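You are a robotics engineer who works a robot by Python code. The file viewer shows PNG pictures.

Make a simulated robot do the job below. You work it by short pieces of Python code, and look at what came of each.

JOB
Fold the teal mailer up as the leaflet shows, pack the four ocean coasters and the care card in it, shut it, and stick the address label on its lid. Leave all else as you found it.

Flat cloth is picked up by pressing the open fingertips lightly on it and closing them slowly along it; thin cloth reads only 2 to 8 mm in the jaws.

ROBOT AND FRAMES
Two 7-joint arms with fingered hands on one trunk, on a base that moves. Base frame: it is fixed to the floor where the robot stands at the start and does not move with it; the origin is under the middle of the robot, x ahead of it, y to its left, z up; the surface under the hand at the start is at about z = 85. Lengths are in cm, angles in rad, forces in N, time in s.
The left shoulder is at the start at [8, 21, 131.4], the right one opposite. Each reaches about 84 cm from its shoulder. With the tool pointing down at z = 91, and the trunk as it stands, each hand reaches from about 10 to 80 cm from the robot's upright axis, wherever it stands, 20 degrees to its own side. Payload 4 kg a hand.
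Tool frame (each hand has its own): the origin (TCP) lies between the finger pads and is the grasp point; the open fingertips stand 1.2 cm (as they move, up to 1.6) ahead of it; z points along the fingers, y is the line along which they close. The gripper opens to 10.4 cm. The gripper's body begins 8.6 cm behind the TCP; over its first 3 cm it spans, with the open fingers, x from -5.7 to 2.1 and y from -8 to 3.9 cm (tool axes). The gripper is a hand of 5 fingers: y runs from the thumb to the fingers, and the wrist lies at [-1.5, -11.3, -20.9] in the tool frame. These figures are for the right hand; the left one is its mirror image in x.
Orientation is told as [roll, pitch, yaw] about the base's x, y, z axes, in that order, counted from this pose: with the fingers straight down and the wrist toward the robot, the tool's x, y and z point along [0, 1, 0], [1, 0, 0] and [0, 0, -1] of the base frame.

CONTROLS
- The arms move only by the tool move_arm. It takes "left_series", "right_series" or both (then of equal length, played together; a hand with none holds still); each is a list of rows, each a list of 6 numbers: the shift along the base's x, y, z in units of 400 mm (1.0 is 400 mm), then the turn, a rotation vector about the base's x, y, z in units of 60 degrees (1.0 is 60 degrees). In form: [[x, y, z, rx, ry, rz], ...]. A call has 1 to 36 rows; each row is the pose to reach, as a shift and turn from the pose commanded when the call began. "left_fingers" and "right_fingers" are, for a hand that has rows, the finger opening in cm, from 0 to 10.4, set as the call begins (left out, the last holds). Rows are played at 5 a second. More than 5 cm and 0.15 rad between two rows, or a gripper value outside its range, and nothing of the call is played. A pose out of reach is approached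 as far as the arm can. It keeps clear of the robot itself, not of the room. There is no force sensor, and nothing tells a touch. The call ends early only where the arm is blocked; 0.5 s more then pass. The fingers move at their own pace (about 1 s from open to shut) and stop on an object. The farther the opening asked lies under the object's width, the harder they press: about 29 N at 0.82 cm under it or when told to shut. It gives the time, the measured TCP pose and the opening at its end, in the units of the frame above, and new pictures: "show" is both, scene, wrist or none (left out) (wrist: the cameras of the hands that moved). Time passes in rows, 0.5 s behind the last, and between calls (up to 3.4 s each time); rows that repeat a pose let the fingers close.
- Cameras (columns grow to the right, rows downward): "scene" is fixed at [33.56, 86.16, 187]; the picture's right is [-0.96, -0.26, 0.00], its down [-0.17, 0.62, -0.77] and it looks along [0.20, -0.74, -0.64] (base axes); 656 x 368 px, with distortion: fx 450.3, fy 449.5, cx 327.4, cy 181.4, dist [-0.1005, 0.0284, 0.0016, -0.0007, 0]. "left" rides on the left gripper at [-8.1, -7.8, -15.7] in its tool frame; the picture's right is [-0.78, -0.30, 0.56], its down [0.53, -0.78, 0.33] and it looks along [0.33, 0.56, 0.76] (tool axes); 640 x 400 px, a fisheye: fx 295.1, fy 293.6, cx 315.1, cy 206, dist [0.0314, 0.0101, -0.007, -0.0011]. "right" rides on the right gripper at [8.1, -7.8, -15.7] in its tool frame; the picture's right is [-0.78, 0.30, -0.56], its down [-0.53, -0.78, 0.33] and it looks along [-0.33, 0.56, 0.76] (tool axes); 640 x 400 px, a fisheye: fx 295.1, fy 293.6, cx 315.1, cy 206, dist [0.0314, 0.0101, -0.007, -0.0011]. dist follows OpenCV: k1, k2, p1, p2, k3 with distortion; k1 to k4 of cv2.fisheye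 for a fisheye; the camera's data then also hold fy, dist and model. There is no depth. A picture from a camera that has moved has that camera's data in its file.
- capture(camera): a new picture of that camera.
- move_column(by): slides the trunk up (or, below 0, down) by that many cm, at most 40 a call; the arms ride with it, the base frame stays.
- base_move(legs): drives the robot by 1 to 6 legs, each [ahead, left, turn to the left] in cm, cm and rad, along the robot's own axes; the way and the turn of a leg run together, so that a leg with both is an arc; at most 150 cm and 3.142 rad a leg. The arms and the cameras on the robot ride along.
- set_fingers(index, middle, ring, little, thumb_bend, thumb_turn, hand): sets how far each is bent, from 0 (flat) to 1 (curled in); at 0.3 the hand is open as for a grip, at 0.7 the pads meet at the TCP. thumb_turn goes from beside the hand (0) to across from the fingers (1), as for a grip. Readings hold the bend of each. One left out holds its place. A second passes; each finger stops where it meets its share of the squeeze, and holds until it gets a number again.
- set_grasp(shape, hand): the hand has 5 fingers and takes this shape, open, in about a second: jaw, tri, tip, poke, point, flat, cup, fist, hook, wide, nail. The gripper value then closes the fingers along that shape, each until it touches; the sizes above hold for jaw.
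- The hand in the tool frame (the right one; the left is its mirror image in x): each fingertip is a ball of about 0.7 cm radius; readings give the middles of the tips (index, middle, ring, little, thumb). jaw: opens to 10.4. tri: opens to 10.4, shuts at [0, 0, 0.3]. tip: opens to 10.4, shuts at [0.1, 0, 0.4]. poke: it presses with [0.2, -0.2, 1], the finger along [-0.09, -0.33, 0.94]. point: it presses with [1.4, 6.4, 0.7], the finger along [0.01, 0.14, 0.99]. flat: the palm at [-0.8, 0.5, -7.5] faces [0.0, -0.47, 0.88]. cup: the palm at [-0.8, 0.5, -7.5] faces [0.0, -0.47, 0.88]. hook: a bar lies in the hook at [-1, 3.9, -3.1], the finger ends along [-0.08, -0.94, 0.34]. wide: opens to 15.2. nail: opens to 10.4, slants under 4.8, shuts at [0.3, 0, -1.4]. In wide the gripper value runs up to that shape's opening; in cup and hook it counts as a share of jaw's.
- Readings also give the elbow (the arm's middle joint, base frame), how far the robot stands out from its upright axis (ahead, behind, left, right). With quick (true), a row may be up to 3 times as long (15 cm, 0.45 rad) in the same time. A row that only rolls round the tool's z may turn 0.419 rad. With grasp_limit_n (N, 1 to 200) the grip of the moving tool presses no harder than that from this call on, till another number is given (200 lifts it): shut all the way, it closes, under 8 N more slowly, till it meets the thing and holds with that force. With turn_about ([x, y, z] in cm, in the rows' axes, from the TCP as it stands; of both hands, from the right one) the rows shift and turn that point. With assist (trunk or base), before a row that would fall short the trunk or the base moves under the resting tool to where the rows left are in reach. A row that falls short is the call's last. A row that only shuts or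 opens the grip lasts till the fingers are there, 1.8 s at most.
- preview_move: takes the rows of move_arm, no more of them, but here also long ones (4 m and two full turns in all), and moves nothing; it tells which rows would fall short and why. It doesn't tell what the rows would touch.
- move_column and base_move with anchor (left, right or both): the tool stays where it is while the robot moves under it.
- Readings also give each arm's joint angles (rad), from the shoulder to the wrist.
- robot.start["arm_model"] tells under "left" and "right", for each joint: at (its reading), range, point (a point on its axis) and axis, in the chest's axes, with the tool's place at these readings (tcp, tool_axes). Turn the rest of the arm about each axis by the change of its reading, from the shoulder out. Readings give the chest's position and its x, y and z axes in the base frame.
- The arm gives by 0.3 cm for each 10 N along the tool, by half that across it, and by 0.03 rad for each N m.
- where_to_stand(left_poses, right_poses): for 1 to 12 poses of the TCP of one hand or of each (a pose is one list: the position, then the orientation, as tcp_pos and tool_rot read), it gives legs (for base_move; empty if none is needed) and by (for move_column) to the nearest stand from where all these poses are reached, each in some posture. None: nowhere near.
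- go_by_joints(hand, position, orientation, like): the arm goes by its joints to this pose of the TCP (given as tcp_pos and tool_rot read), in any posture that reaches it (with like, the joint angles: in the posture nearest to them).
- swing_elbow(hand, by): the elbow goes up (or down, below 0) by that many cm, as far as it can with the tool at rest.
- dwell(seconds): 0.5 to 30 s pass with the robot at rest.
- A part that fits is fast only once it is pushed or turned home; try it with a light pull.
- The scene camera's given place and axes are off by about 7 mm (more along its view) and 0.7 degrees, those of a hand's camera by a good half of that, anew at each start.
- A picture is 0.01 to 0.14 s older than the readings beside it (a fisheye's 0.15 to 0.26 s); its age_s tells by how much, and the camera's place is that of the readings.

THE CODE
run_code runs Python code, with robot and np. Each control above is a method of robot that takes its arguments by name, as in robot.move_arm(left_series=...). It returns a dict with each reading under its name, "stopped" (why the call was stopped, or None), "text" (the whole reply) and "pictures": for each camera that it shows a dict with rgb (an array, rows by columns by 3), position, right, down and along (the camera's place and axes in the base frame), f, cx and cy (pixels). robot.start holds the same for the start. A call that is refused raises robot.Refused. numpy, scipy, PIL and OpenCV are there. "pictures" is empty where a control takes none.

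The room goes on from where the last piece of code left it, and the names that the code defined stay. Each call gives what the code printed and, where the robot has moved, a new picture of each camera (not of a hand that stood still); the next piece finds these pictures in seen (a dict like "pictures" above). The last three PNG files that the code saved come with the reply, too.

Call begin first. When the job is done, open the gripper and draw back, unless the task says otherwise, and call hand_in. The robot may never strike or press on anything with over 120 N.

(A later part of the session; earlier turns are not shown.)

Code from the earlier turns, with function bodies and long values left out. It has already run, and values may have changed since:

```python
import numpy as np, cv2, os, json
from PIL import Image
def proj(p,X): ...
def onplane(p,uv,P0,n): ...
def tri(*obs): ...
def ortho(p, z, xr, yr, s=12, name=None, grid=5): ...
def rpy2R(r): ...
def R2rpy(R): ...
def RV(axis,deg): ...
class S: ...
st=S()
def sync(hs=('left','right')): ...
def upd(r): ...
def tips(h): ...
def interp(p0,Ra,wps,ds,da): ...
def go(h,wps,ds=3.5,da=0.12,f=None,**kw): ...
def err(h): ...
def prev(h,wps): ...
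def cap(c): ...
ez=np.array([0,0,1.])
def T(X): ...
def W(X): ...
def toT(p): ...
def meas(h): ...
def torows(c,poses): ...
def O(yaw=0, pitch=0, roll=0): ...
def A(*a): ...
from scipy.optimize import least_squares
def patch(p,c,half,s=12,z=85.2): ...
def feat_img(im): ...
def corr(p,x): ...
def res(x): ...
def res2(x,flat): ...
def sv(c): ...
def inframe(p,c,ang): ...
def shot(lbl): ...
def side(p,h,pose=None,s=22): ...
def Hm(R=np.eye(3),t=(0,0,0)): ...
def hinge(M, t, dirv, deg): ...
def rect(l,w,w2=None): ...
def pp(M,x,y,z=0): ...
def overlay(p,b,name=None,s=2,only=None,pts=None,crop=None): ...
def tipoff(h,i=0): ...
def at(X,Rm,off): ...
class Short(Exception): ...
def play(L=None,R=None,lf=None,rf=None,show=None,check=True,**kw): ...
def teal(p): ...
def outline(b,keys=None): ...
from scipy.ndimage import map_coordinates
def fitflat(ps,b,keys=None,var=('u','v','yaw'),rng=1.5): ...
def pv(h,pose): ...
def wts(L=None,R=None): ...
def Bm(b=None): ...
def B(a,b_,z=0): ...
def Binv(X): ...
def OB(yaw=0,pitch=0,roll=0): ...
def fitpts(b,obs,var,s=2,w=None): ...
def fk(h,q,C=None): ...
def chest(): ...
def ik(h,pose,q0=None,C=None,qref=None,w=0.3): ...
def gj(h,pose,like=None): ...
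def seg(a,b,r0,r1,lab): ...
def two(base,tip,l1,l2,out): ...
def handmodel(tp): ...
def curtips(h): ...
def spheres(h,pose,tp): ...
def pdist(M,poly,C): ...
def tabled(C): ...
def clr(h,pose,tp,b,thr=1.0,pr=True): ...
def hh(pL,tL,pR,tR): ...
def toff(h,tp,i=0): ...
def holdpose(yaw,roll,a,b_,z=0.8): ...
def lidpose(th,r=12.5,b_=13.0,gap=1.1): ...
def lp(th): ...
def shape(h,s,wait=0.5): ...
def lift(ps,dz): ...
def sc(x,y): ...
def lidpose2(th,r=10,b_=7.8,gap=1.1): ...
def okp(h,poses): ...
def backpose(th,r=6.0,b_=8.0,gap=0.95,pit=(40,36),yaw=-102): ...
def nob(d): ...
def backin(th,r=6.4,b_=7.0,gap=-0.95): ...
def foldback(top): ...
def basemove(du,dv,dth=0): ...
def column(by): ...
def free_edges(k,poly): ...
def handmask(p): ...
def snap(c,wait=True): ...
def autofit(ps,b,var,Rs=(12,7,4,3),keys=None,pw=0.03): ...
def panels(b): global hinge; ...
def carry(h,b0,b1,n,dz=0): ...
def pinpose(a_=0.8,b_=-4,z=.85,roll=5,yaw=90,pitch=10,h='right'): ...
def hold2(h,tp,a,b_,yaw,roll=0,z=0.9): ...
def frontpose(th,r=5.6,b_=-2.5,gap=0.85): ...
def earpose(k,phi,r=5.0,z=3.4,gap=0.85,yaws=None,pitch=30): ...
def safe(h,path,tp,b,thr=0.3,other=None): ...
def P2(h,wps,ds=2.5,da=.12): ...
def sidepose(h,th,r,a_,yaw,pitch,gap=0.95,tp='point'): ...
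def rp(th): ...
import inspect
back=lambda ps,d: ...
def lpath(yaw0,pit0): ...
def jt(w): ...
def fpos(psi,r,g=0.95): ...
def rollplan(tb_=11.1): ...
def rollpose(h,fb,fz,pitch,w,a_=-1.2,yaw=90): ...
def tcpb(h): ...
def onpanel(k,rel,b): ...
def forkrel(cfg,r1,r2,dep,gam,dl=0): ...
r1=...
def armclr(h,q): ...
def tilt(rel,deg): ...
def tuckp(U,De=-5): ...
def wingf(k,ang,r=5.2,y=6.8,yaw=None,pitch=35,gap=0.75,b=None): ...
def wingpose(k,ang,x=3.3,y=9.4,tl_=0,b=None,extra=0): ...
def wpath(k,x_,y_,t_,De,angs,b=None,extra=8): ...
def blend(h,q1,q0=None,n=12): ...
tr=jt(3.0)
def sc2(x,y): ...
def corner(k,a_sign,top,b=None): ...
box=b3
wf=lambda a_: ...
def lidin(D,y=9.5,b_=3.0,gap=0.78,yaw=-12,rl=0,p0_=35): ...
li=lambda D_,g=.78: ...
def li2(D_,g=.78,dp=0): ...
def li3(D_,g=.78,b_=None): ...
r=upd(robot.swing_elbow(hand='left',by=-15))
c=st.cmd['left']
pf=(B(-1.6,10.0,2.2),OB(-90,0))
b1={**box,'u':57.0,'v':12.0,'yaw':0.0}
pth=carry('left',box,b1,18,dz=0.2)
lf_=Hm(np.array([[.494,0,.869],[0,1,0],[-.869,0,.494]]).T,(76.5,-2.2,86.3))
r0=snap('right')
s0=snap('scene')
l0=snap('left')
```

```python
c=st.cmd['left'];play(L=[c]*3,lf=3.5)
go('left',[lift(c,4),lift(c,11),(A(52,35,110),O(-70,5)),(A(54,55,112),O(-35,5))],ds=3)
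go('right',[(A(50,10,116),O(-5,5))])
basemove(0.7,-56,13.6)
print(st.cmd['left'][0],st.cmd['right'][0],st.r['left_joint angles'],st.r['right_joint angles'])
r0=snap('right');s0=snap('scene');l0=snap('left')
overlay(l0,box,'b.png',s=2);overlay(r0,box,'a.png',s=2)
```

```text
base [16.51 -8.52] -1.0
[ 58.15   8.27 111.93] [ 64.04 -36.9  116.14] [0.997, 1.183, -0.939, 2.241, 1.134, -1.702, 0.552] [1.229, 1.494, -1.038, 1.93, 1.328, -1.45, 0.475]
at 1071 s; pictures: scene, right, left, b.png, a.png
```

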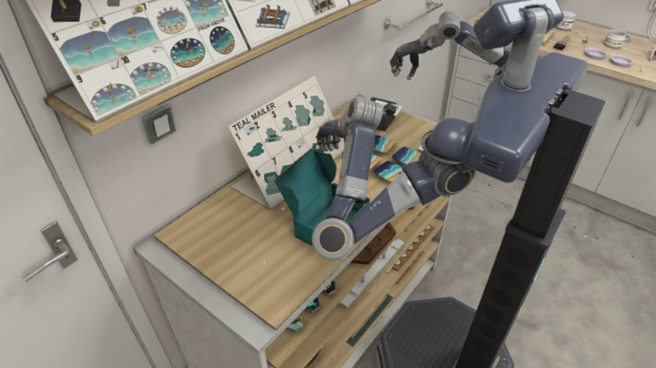

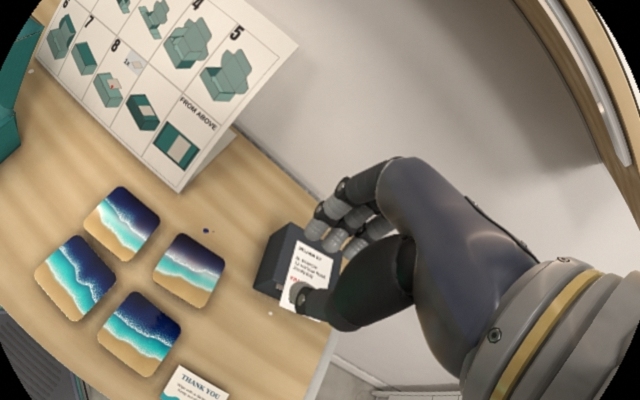

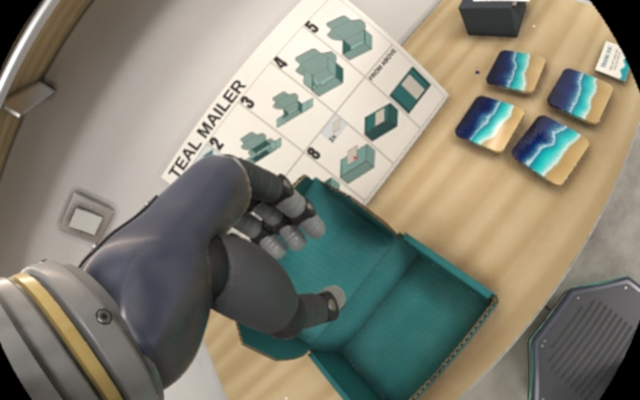

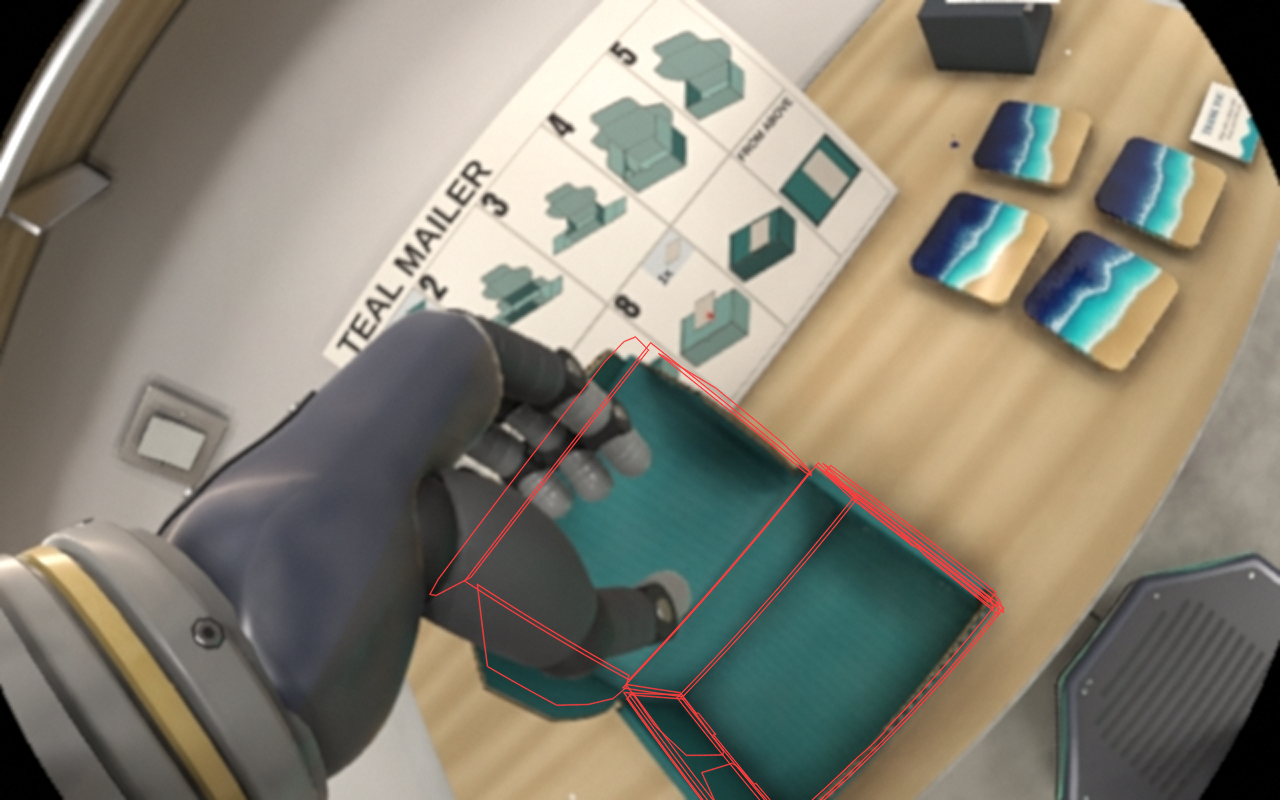

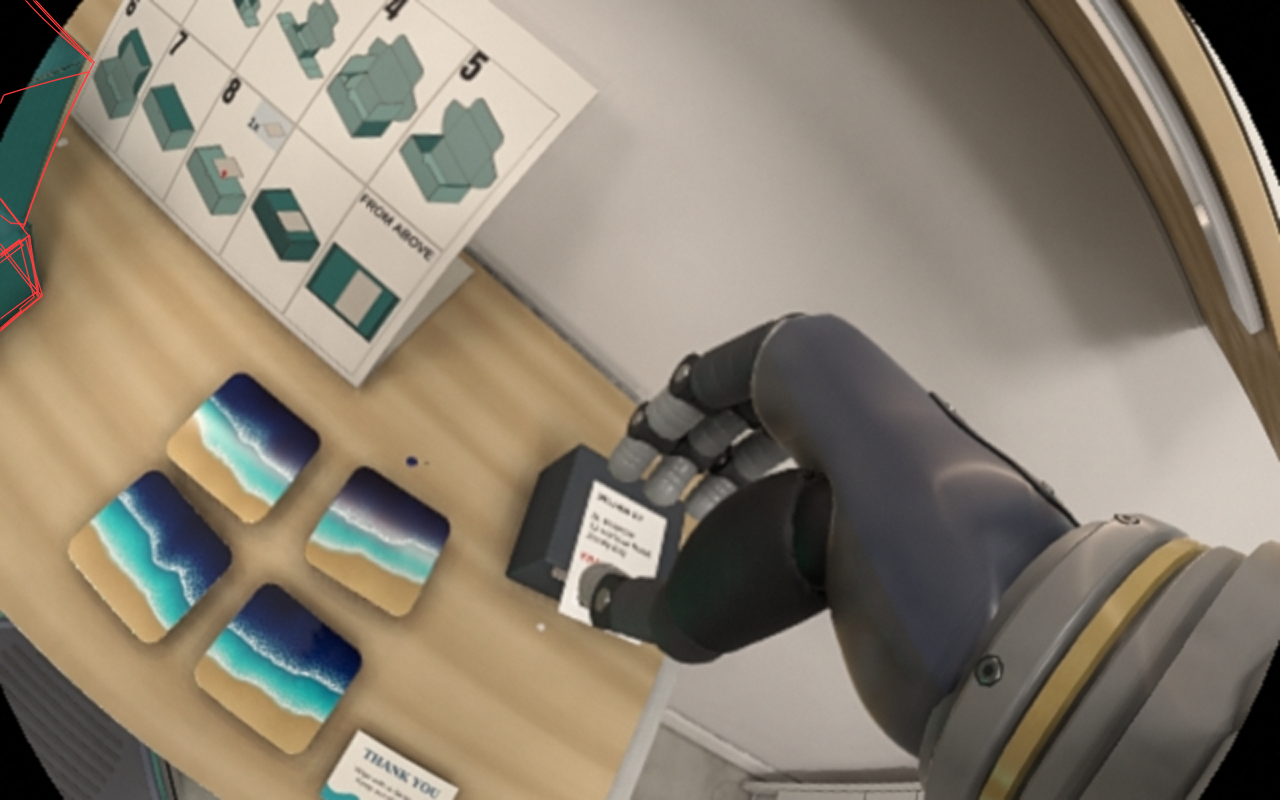

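```python
basemove(-7,0,0)
go('left',[(A(50,28,112),O(-45,5))])
VV=[]
def camview(h,pos,target,yaw0=0):
    # hand pose that puts the camera at pos with 'target' left of the fingers in the picture
    pass
for tg in [(A(58,-38,108),O(-25,-12)),(A(60,-52,110),O(-20,-10)),(A(54,-24,104),O(-45,0))]:
    pth=P2('right',[tg],3);print(okp('right',pth));play(R=pth);VV.append(snap('right'));print(VV[-1]['position'].round(1),st.r['right_joint angles'])
for i,p_ in enumerate(VV): overlay(p_,box,'abc'[i]+'.png',s=2,only=[])
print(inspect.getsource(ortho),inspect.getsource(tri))
```

```text
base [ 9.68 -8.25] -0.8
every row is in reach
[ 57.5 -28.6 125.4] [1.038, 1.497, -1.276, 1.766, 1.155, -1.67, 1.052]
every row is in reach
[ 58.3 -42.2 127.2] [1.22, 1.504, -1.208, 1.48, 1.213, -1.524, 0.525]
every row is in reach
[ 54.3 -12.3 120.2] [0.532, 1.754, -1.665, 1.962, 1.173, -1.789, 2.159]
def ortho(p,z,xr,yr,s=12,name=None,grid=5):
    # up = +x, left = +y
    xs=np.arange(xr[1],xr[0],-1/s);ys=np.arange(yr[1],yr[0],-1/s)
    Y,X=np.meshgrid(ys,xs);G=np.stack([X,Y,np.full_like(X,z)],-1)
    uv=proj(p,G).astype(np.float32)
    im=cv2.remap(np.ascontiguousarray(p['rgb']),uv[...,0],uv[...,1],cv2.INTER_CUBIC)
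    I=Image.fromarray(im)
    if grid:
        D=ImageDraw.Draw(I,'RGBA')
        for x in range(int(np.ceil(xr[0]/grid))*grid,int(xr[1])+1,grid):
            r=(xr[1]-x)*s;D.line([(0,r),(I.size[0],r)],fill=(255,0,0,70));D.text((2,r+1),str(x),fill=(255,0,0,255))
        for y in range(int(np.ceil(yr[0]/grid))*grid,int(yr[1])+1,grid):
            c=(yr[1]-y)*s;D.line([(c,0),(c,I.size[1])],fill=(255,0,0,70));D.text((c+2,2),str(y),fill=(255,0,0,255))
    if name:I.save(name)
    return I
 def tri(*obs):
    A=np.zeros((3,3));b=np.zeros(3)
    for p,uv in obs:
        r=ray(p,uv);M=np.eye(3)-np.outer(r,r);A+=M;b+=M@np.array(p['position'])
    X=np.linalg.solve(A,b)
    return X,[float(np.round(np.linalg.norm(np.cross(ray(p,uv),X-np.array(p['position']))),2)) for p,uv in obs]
at 1083 s; pictures: scene, right, left, a.png, b.png, c.png
```

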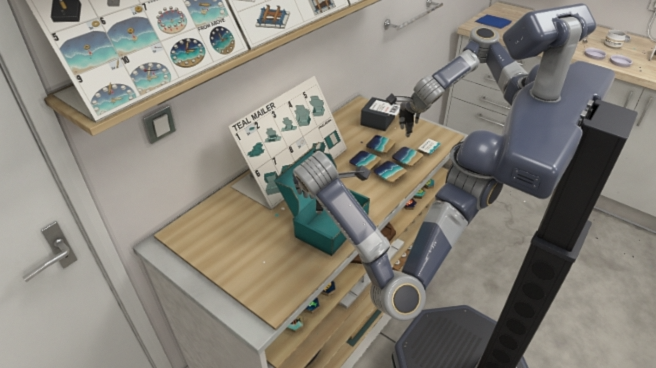

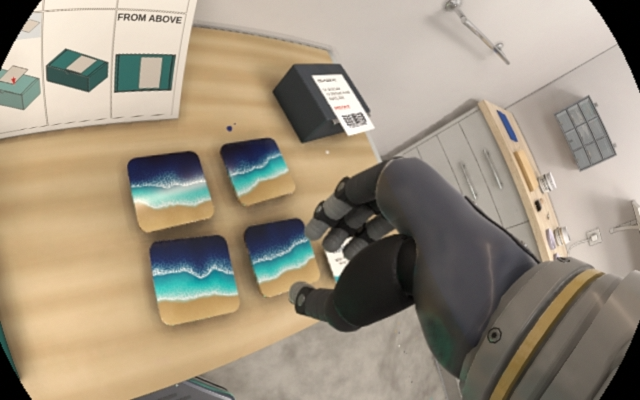

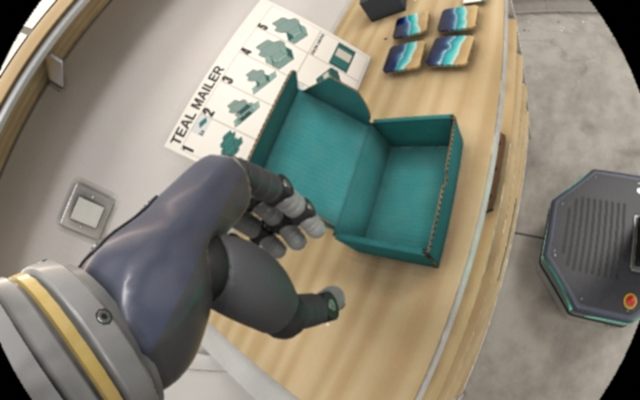

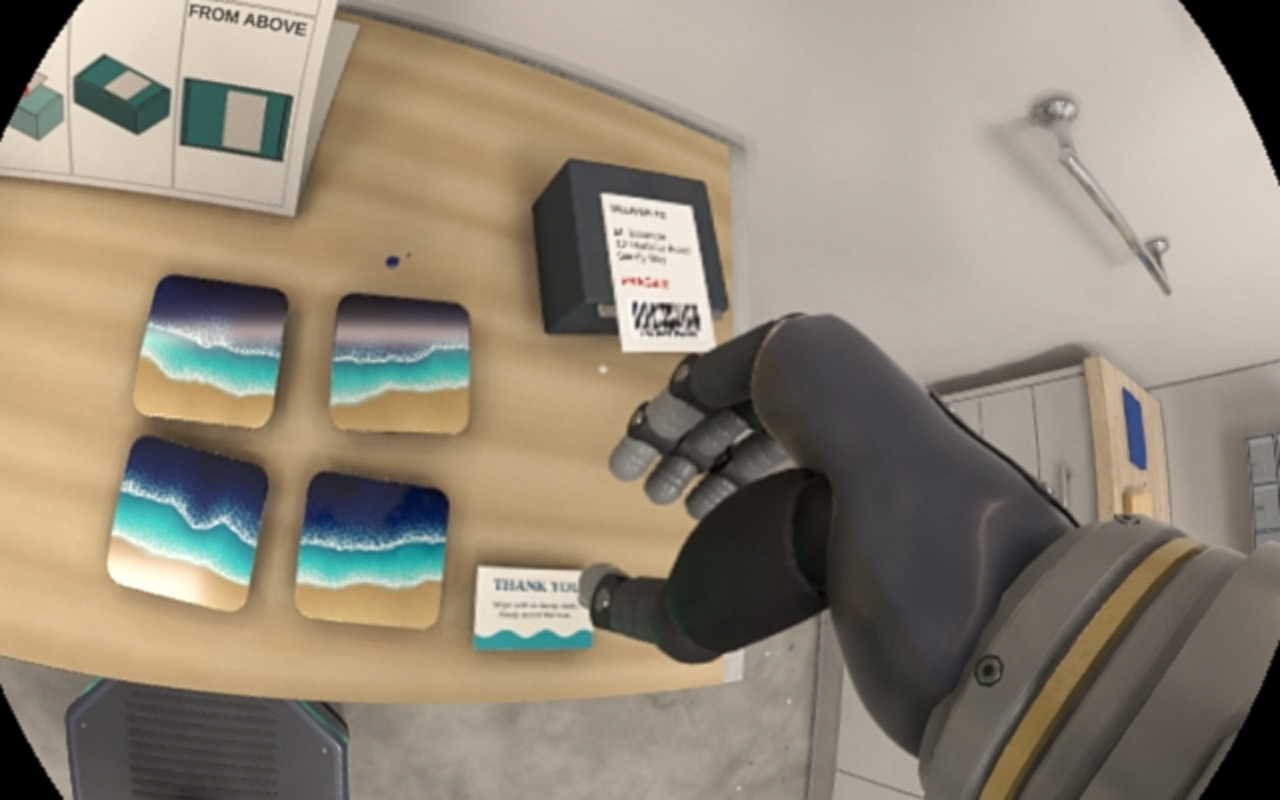

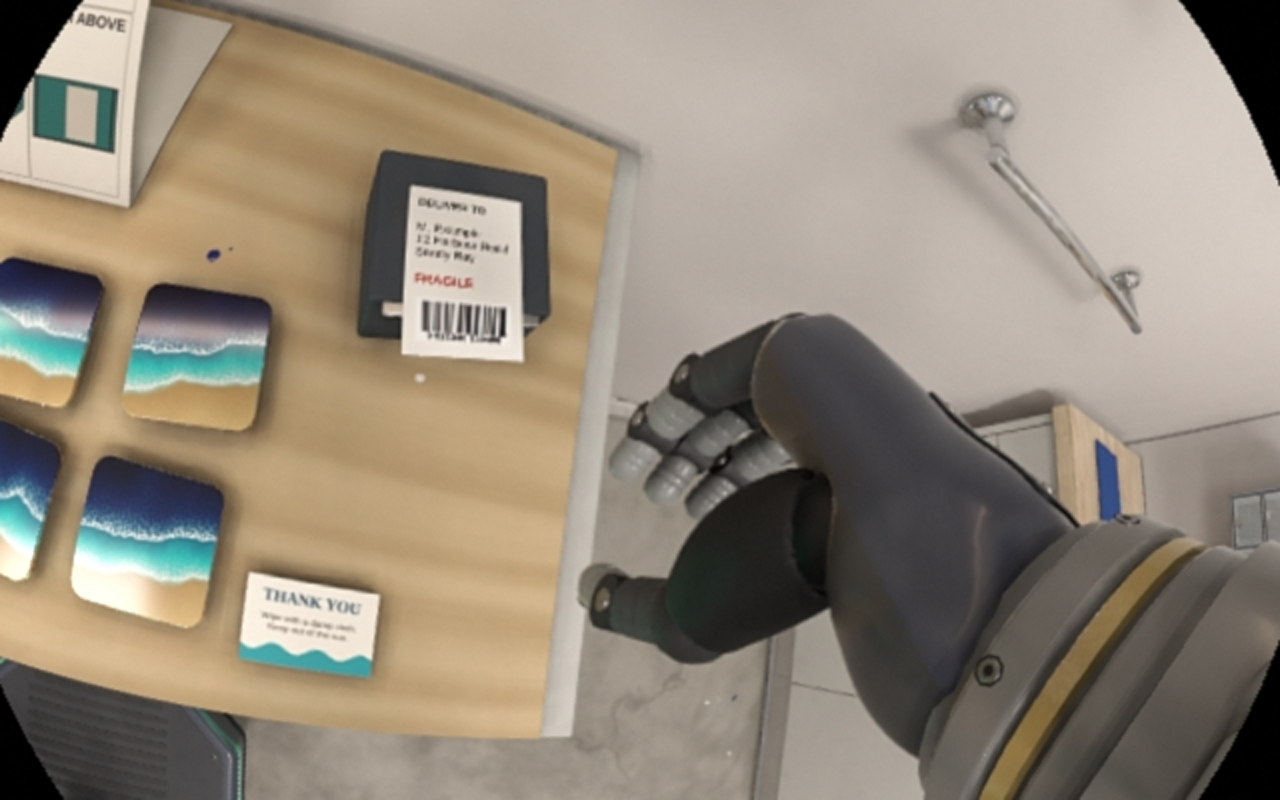

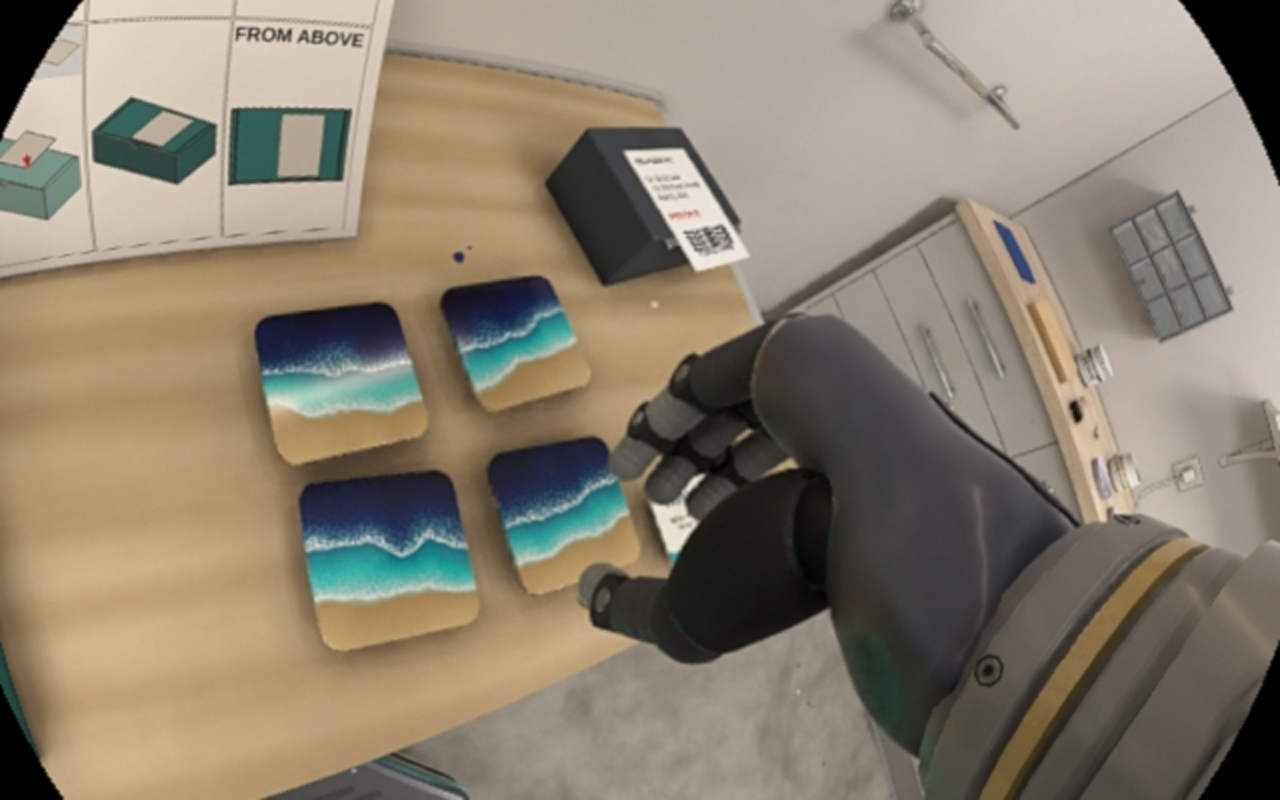

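```python
def sweep(ps,cen,half,zs):
    out=[]
    for z in zs:
        ims=[np.array(ortho(p,z,(cen[0]-half[0],cen[0]+half[0]),(cen[1]-half[1],cen[1]+half[1]),s=10,grid=0)).astype(np.float32) for p in ps]
        ims=[(i-cv2.GaussianBlur(i,(0,0),6)).ravel() for i in ims];ims=[i/np.linalg.norm(i) for i in ims]
        out.append(np.mean([ims[i]@ims[j] for i in range(len(ims)) for j in range(i)]))
    k=int(np.argmax(out));return round(float(zs[k]),2),round(float(out[k]),2)
ortho(VV[0],87.2,(48,78),(-52,-10),s=24,name='a.png',grid=2)
zs=np.arange(85.6,89.5,0.05)
for c_ in [(69,-20),(57,-20),(69,-32),(57,-32)]:
    print(c_,sweep([VV[0],VV[2]],c_,(3,3),zs),sweep([VV[0],VV[1]],c_,(3,3),zs),sweep([l0,VV[0]],c_,(3,3),zs))
print('card',sweep([VV[0],VV[1]],(54,-43),(2.2,2),zs))
print('table dot',sweep([VV[0],VV[1],VV[2]],(77,-32),(2,2),zs))
print('label',sweep([VV[0],VV[1],VV[2]],(75,-50),(4,3),np.arange(90,98,.05)))
ortho(VV[1],86.8,(48,62),(-54,-36),s=40,name='b.png',grid=2)
```

```text
(69, -20) (89.3, 0.61) (87.25, 0.88) (88.9, 0.73)
(57, -20) (88.4, 0.66) (88.15, 0.26) (88.55, 0.64)
(69, -32) (89.4, 0.52) (88.4, 0.87) (89.3, 0.55)
(57, -32) (89.35, 0.6) (88.3, 0.95) (89.05, 0.74)
card (87.7, 0.97)
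table dot (86.2, 0.73)
label (93.8, 0.65)
at 1083 s; pictures: a.png, b.png
```

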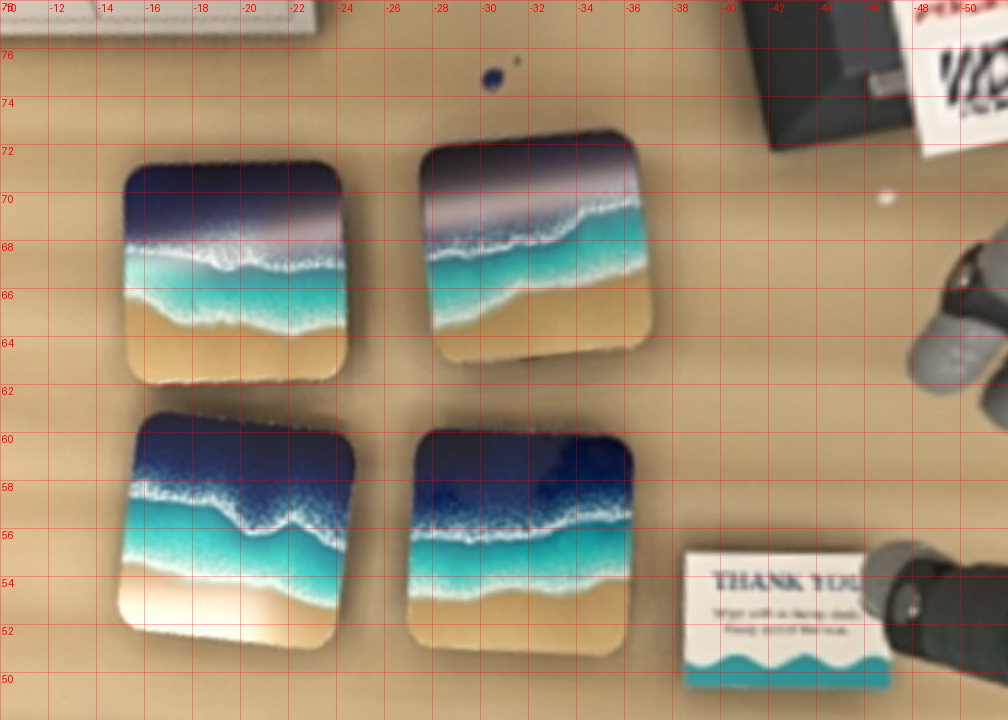

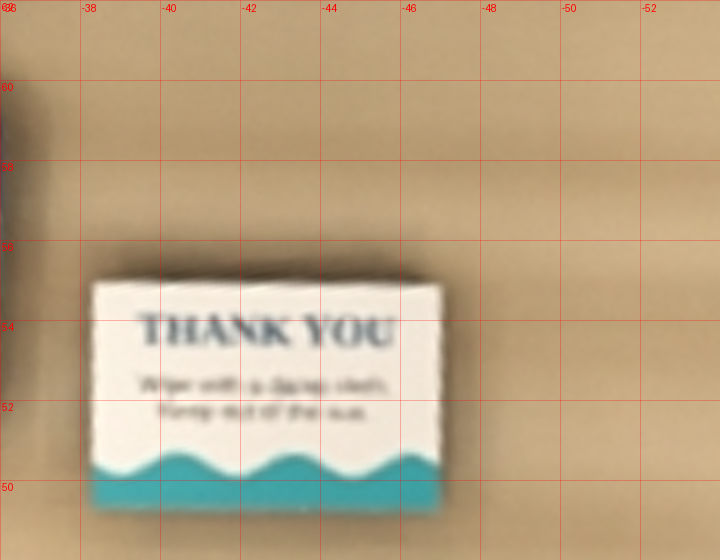

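```python
tg=(A(53,-52,93.5),O(70,52))
pth=P2('right',[(A(54,-40,106),O(0,10)),(A(53,-52,101),O(50,35)),tg],3);print(okp('right',pth),clr('right',tg,tr,box,4));play(R=pth)
r1=snap('right');print(r1['position'],st.r['right_joint angles'])
overlay(r1,box,'a.png',s=2,only=[])
uv=proj(r1,A(56,-36,87));print(uv)
overlay(r1,box,'b.png',s=4,only=[],crop=(max(0,int(uv[0])-150),max(0,int(uv[1])-100),int(uv[0])+150,int(uv[1])+100))
```

```text
right hand would fall short: row 20 (row 20: joint 6 at its end (1 is at the shoulder); short by 0.5 cm and 0.035 rad; the last pose is in reach with the trunk moved by -15.0 cm; with assist the robot {}
Traceback (most recent call last):
  File "code163", line 2, in <module>
    pth=P2('right',[(A(54,-40,106),O(0,10)),(A(53,-52,101),O(50,35)),tg],3);print(okp('right',pth),clr('right',tg,tr,box,4));play(R=pth)
                                                                                                                             ~~~~^^^^^^^
  File "code23", line 13, in play
    if 'fall short' in t: raise Short(t)
                          ^^^^^^^^^^^^^^
Short: right hand would fall short: row 20 (row 20: joint 6 at its end (1 is at the shoulder); short by 0.5 cm and 0.035 rad; the last pose is in reach with the trunk moved by -15.0 cm; with assist the robot looks for a place from which the rows are in reach)
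right fingertips at the last pose, as now bent (base frame): [[29.5, -66.9, 95.0], [30.8, -68.0, 95.0], [31.8, -69.4, 95.3], [32.3, -70.9, 96.2], [28.0, -69.4, 91.5]]
at 1083 s; pictures: scene
```

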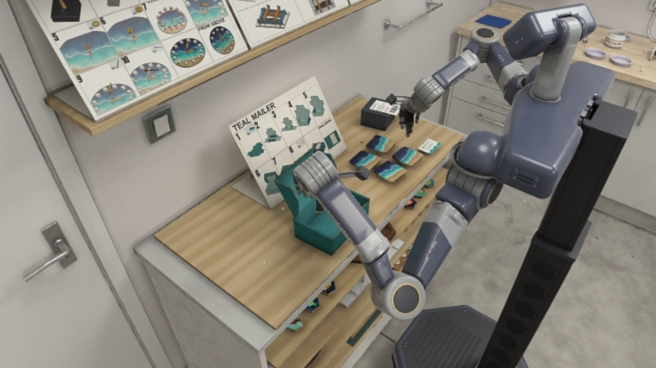

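```python
column(-6)
tg=(A(53,-52,93),O(62,52))
pth=P2('right',[(A(54,-40,104),O(0,10)),(A(53,-52,101),O(45,35)),tg],3);print(okp('right',pth),clr('right',tg,tr,box,4));play(R=pth)
r1=snap('right');print(r1['position'],st.r['right_joint angles'])
overlay(r1,box,'a.png',s=2,only=[])
uv=proj(r1,A(56,-36,87));print(uv)
overlay(r1,box,'b.png',s=4,only=[],crop=(max(0,int(uv[0])-150),max(0,int(uv[1])-100),int(uv[0])+150,int(uv[1])+100))
```

```text
chest z 118.54
every row is in reach {'table:thumb': 4.0}
[ 37.2  -63.71  96.7 ] [1.36, 0.998, -1.119, 0.688, 2.377, -1.824, -1.768]
[216.92 226.81]
at 1089 s; pictures: scene, right, left, a.png, b.png
```

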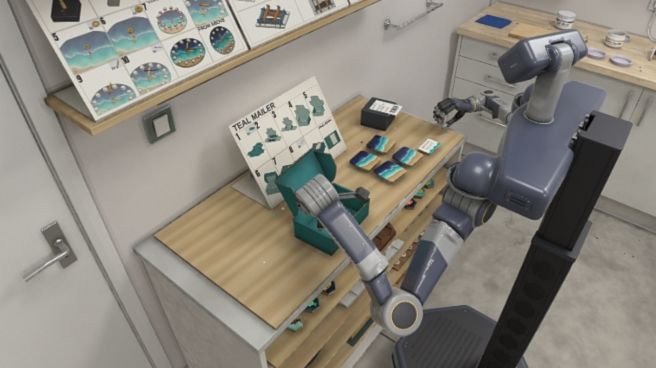

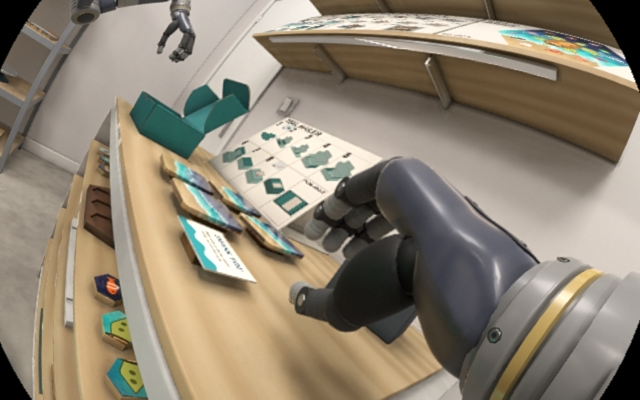

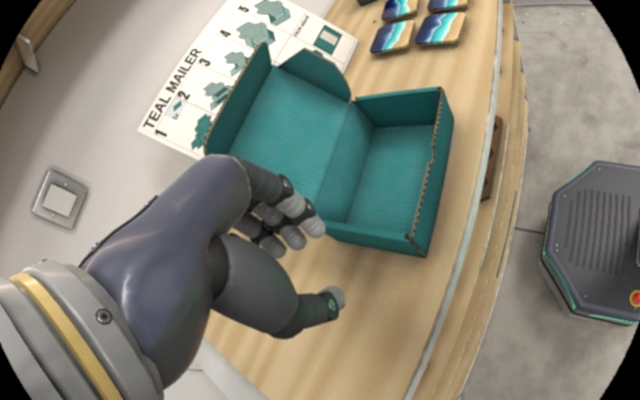

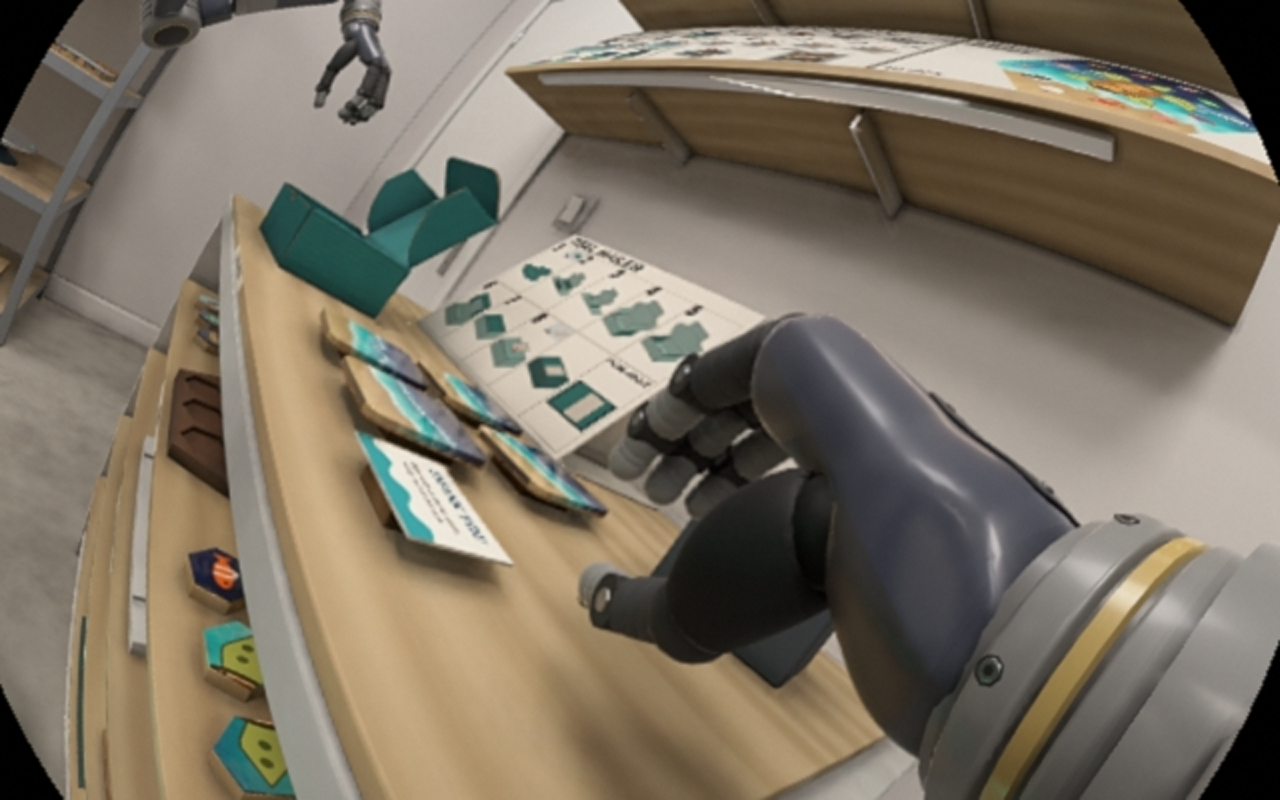

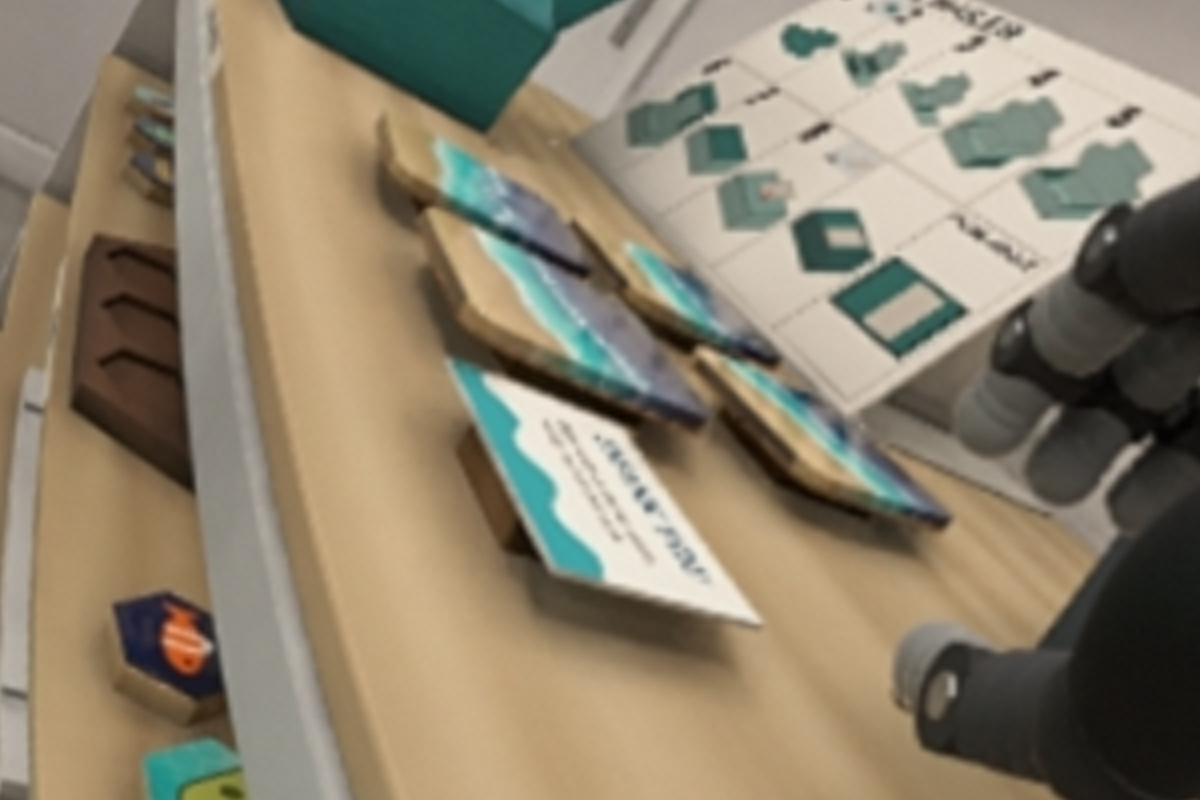

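```python
def rsq(u,v,yaw,s=9.0,r=1.2,n=6,s2=None):
    s2=s2 or s;P_=[]
    for k,(sx,sy) in enumerate([(1,1),(-1,1),(-1,-1),(1,-1)]):
        for t in np.linspace(0,90,n)+90*k: P_.append((sx*(s/2-r)+r*np.cos(np.radians(t)),sy*(s2/2-r)+r*np.sin(np.radians(t)),0))
    return np.array(P_)@RV(ez,yaw).T+A(u,v,0)
def drawpoly(p,polys,name,s=3,crop=None):
    im=cv2.resize(np.ascontiguousarray(p['rgb']),None,fx=s,fy=s,interpolation=cv2.INTER_CUBIC);al=[]
    for V in polys:
        V=np.vstack([V,V[:1]]);V=np.concatenate([np.linspace(V[i],V[i+1],4) for i in range(len(V)-1)])
        uv=(proj(p,V)+.5)*s-.5;al.append(uv);cv2.polylines(im,[np.round(uv*16).astype(np.int32)],False,(255,40,40),1,cv2.LINE_AA,4)
    al=np.concatenate(al);lo=np.maximum(al.min(0)-40,0).astype(int);hi=(al.max(0)+40).astype(int)
    im=im[lo[1]:hi[1],lo[0]:hi[0]]
    if name: Image.fromarray(im).save(name)
    return im
def edgefit(ps,x0,size=(9,9),r=1.2,z=88.4,fitz=True,dark=True):
    # fit rounded square to colour edges
    x=np.array([*x0,size[0],z],float)
    loc=[];nrm=[]
    for k,(nx,ny) in enumerate([(1,0),(0,1),(-1,0),(0,-1)]):
        for t in np.linspace(-.33,.33,14): loc.append((nx*.5-ny*t,ny*.5+nx*t));nrm.append((nx,ny))
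    loc=np.array(loc);nrm=np.array(nrm,float)
    def pts(x,d=0): return np.c_[loc*A(x[3],x[3]*size[1]/size[0])+nrm*d,np.zeros(len(loc))]@RV(ez,x[2]).T+A(x[0],x[1],x[4])
    for R_ in (0.8,0.5,0.35):
        ob=[]
        for p in ps:
            ds=np.arange(-R_,R_+.01,.04);U=np.stack([proj(p,pts(x,d)) for d in ds],1)
            I=np.stack([map_coordinates(p['rgb'][...,c].astype(float),[U[...,1],U[...,0]],order=1) for c in range(3)],-1)
            g=np.linalg.norm(I[:,4:]-I[:,:-4],axis=-1);k=g.argmax(1)+2;w=g.max(1)
            n_=U[:,-1]-U[:,0];n_/=np.linalg.norm(n_,axis=1)[:,None]
            ob.append((p,U[np.arange(len(k)),k],n_,(w>25)*~handmask(p)[np.clip(U[:,len(ds)//2,1].astype(int),0,p['rgb'].shape[0]-1),np.clip(U[:,len(ds)//2,0].astype(int),0,p['rgb'].shape[1]-1)].astype(bool)))
        f=lambda y:np.r_[np.concatenate([((proj(p,pts(y))-u_)*n_).sum(1)*w for p,u_,n_,w in ob]),(y[4]-z)*(0.1 if fitz else 100)]
        x=least_squares(f,x,loss='cauchy',f_scale=.7).x
    return x.round(2)
CO=[(56.0,-19.9,-6),(66.4,-19.9,1.5),(55.6,-31.7,-3),(67.5,-32.2,5)]
for c_ in CO:
    print(edgefit(VV,c_),[edgefit([p],c_,fitz=False)[:4].tolist() for p in VV])
CO=[edgefit(VV,c_) for c_ in CO]
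cd=edgefit(VV[:2],(52.2,-42.7,0),size=(5.5,8.5),z=87.7);print(cd)
pol=[rsq(*c_[:4])+A(0,0,z_) for c_ in CO for z_ in (c_[4],c_[4]-0.8)]+[rsq(*cd[:4],r=.01,s2=cd[3]*8.5/5.5)+A(0,0,cd[4])]
drawpoly(r1,pol,'a.png',5);drawpoly(VV[0],pol[::2],'b.png',3);drawpoly(VV[2],pol[:8:2],'c.png',3);
```

```text
[ 55.97 -19.93  -6.84   8.98  87.8 ] [[55.95, -20.11, -6.55, 8.86], [55.95, -20.14, -6.71, 8.79], [56.14, -19.79, -6.62, 8.87]]
[ 66.56 -19.86   1.36   8.99  87.85] [[66.4, -20.04, 1.6, 8.86], [66.43, -20.07, 1.62, 8.88], [66.59, -19.72, 1.39, 8.87]]
[ 55.5  -31.58  -2.84   8.96  88.  ] [[55.5, -31.58, -2.67, 8.86], [55.53, -31.67, -2.95, 8.86], [55.68, -31.29, -2.6, 8.9]]
[ 67.6  -32.16   5.73   8.96  87.95] [[67.45, -32.16, 5.56, 8.84], [67.48, -32.25, 5.58, 8.87], [67.63, -31.83, 5.33, 8.83]]
[ 52.21 -42.64  -0.46   5.51  87.68]
at 1089 s; pictures: a.png, b.png, c.png
```

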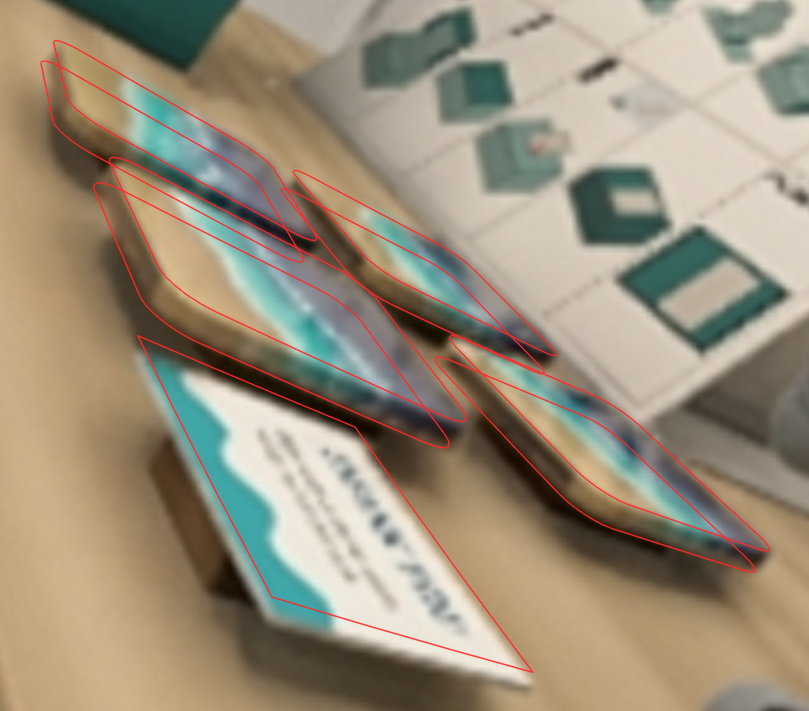

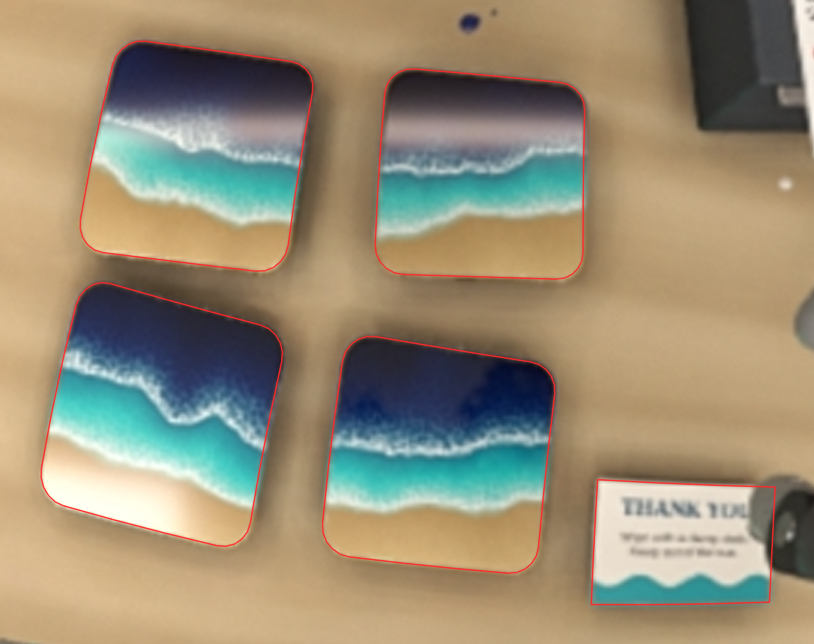

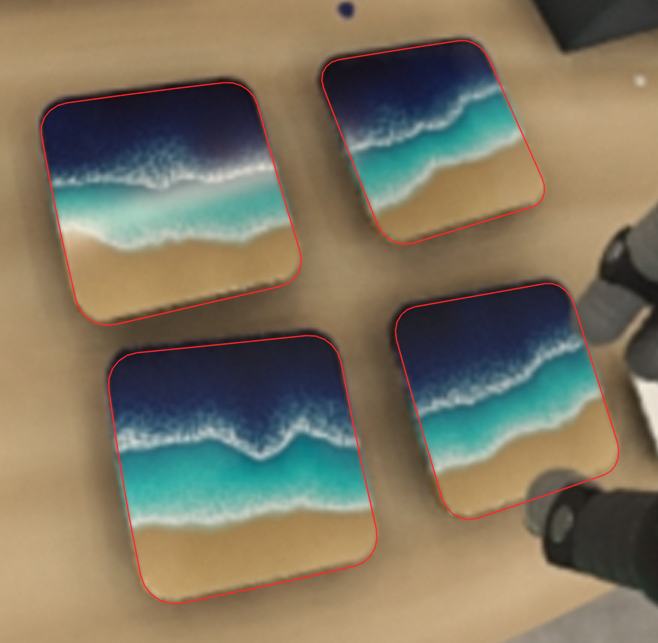

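```python
go('right',[(A(53,-50,101),O(50,35)),(A(55,-28,104),O(75,5))],ds=3)
play(R=[st.cmd['right']]*3,rf=10.4)
print(curtips('right'),st.r['right_gripper_width'],st.r['right_joint angles'])
r0=snap('right');s0=snap('scene');l0=snap('left')
bg={**box,'u':57.3,'v':12.6}
overlay(l0,bg,'b.png',s=2);overlay(r0,bg,'a.png',s=2);overlay(s0,bg,'c.png',s=4,crop=(150,88,470,308))
```

```text
[[ 0.59  5.69  0.29]
 [-1.09  5.91  0.34]
 [-2.8   6.01  0.08]
 [-4.32  5.69 -1.92]
 [ 0.06 -5.99  0.06]] 9.77 [1.1, 1.515, -1.319, 1.653, 2.04, -1.293, -0.787]
at 1102 s; pictures: scene, right, b.png, a.png, c.png
```

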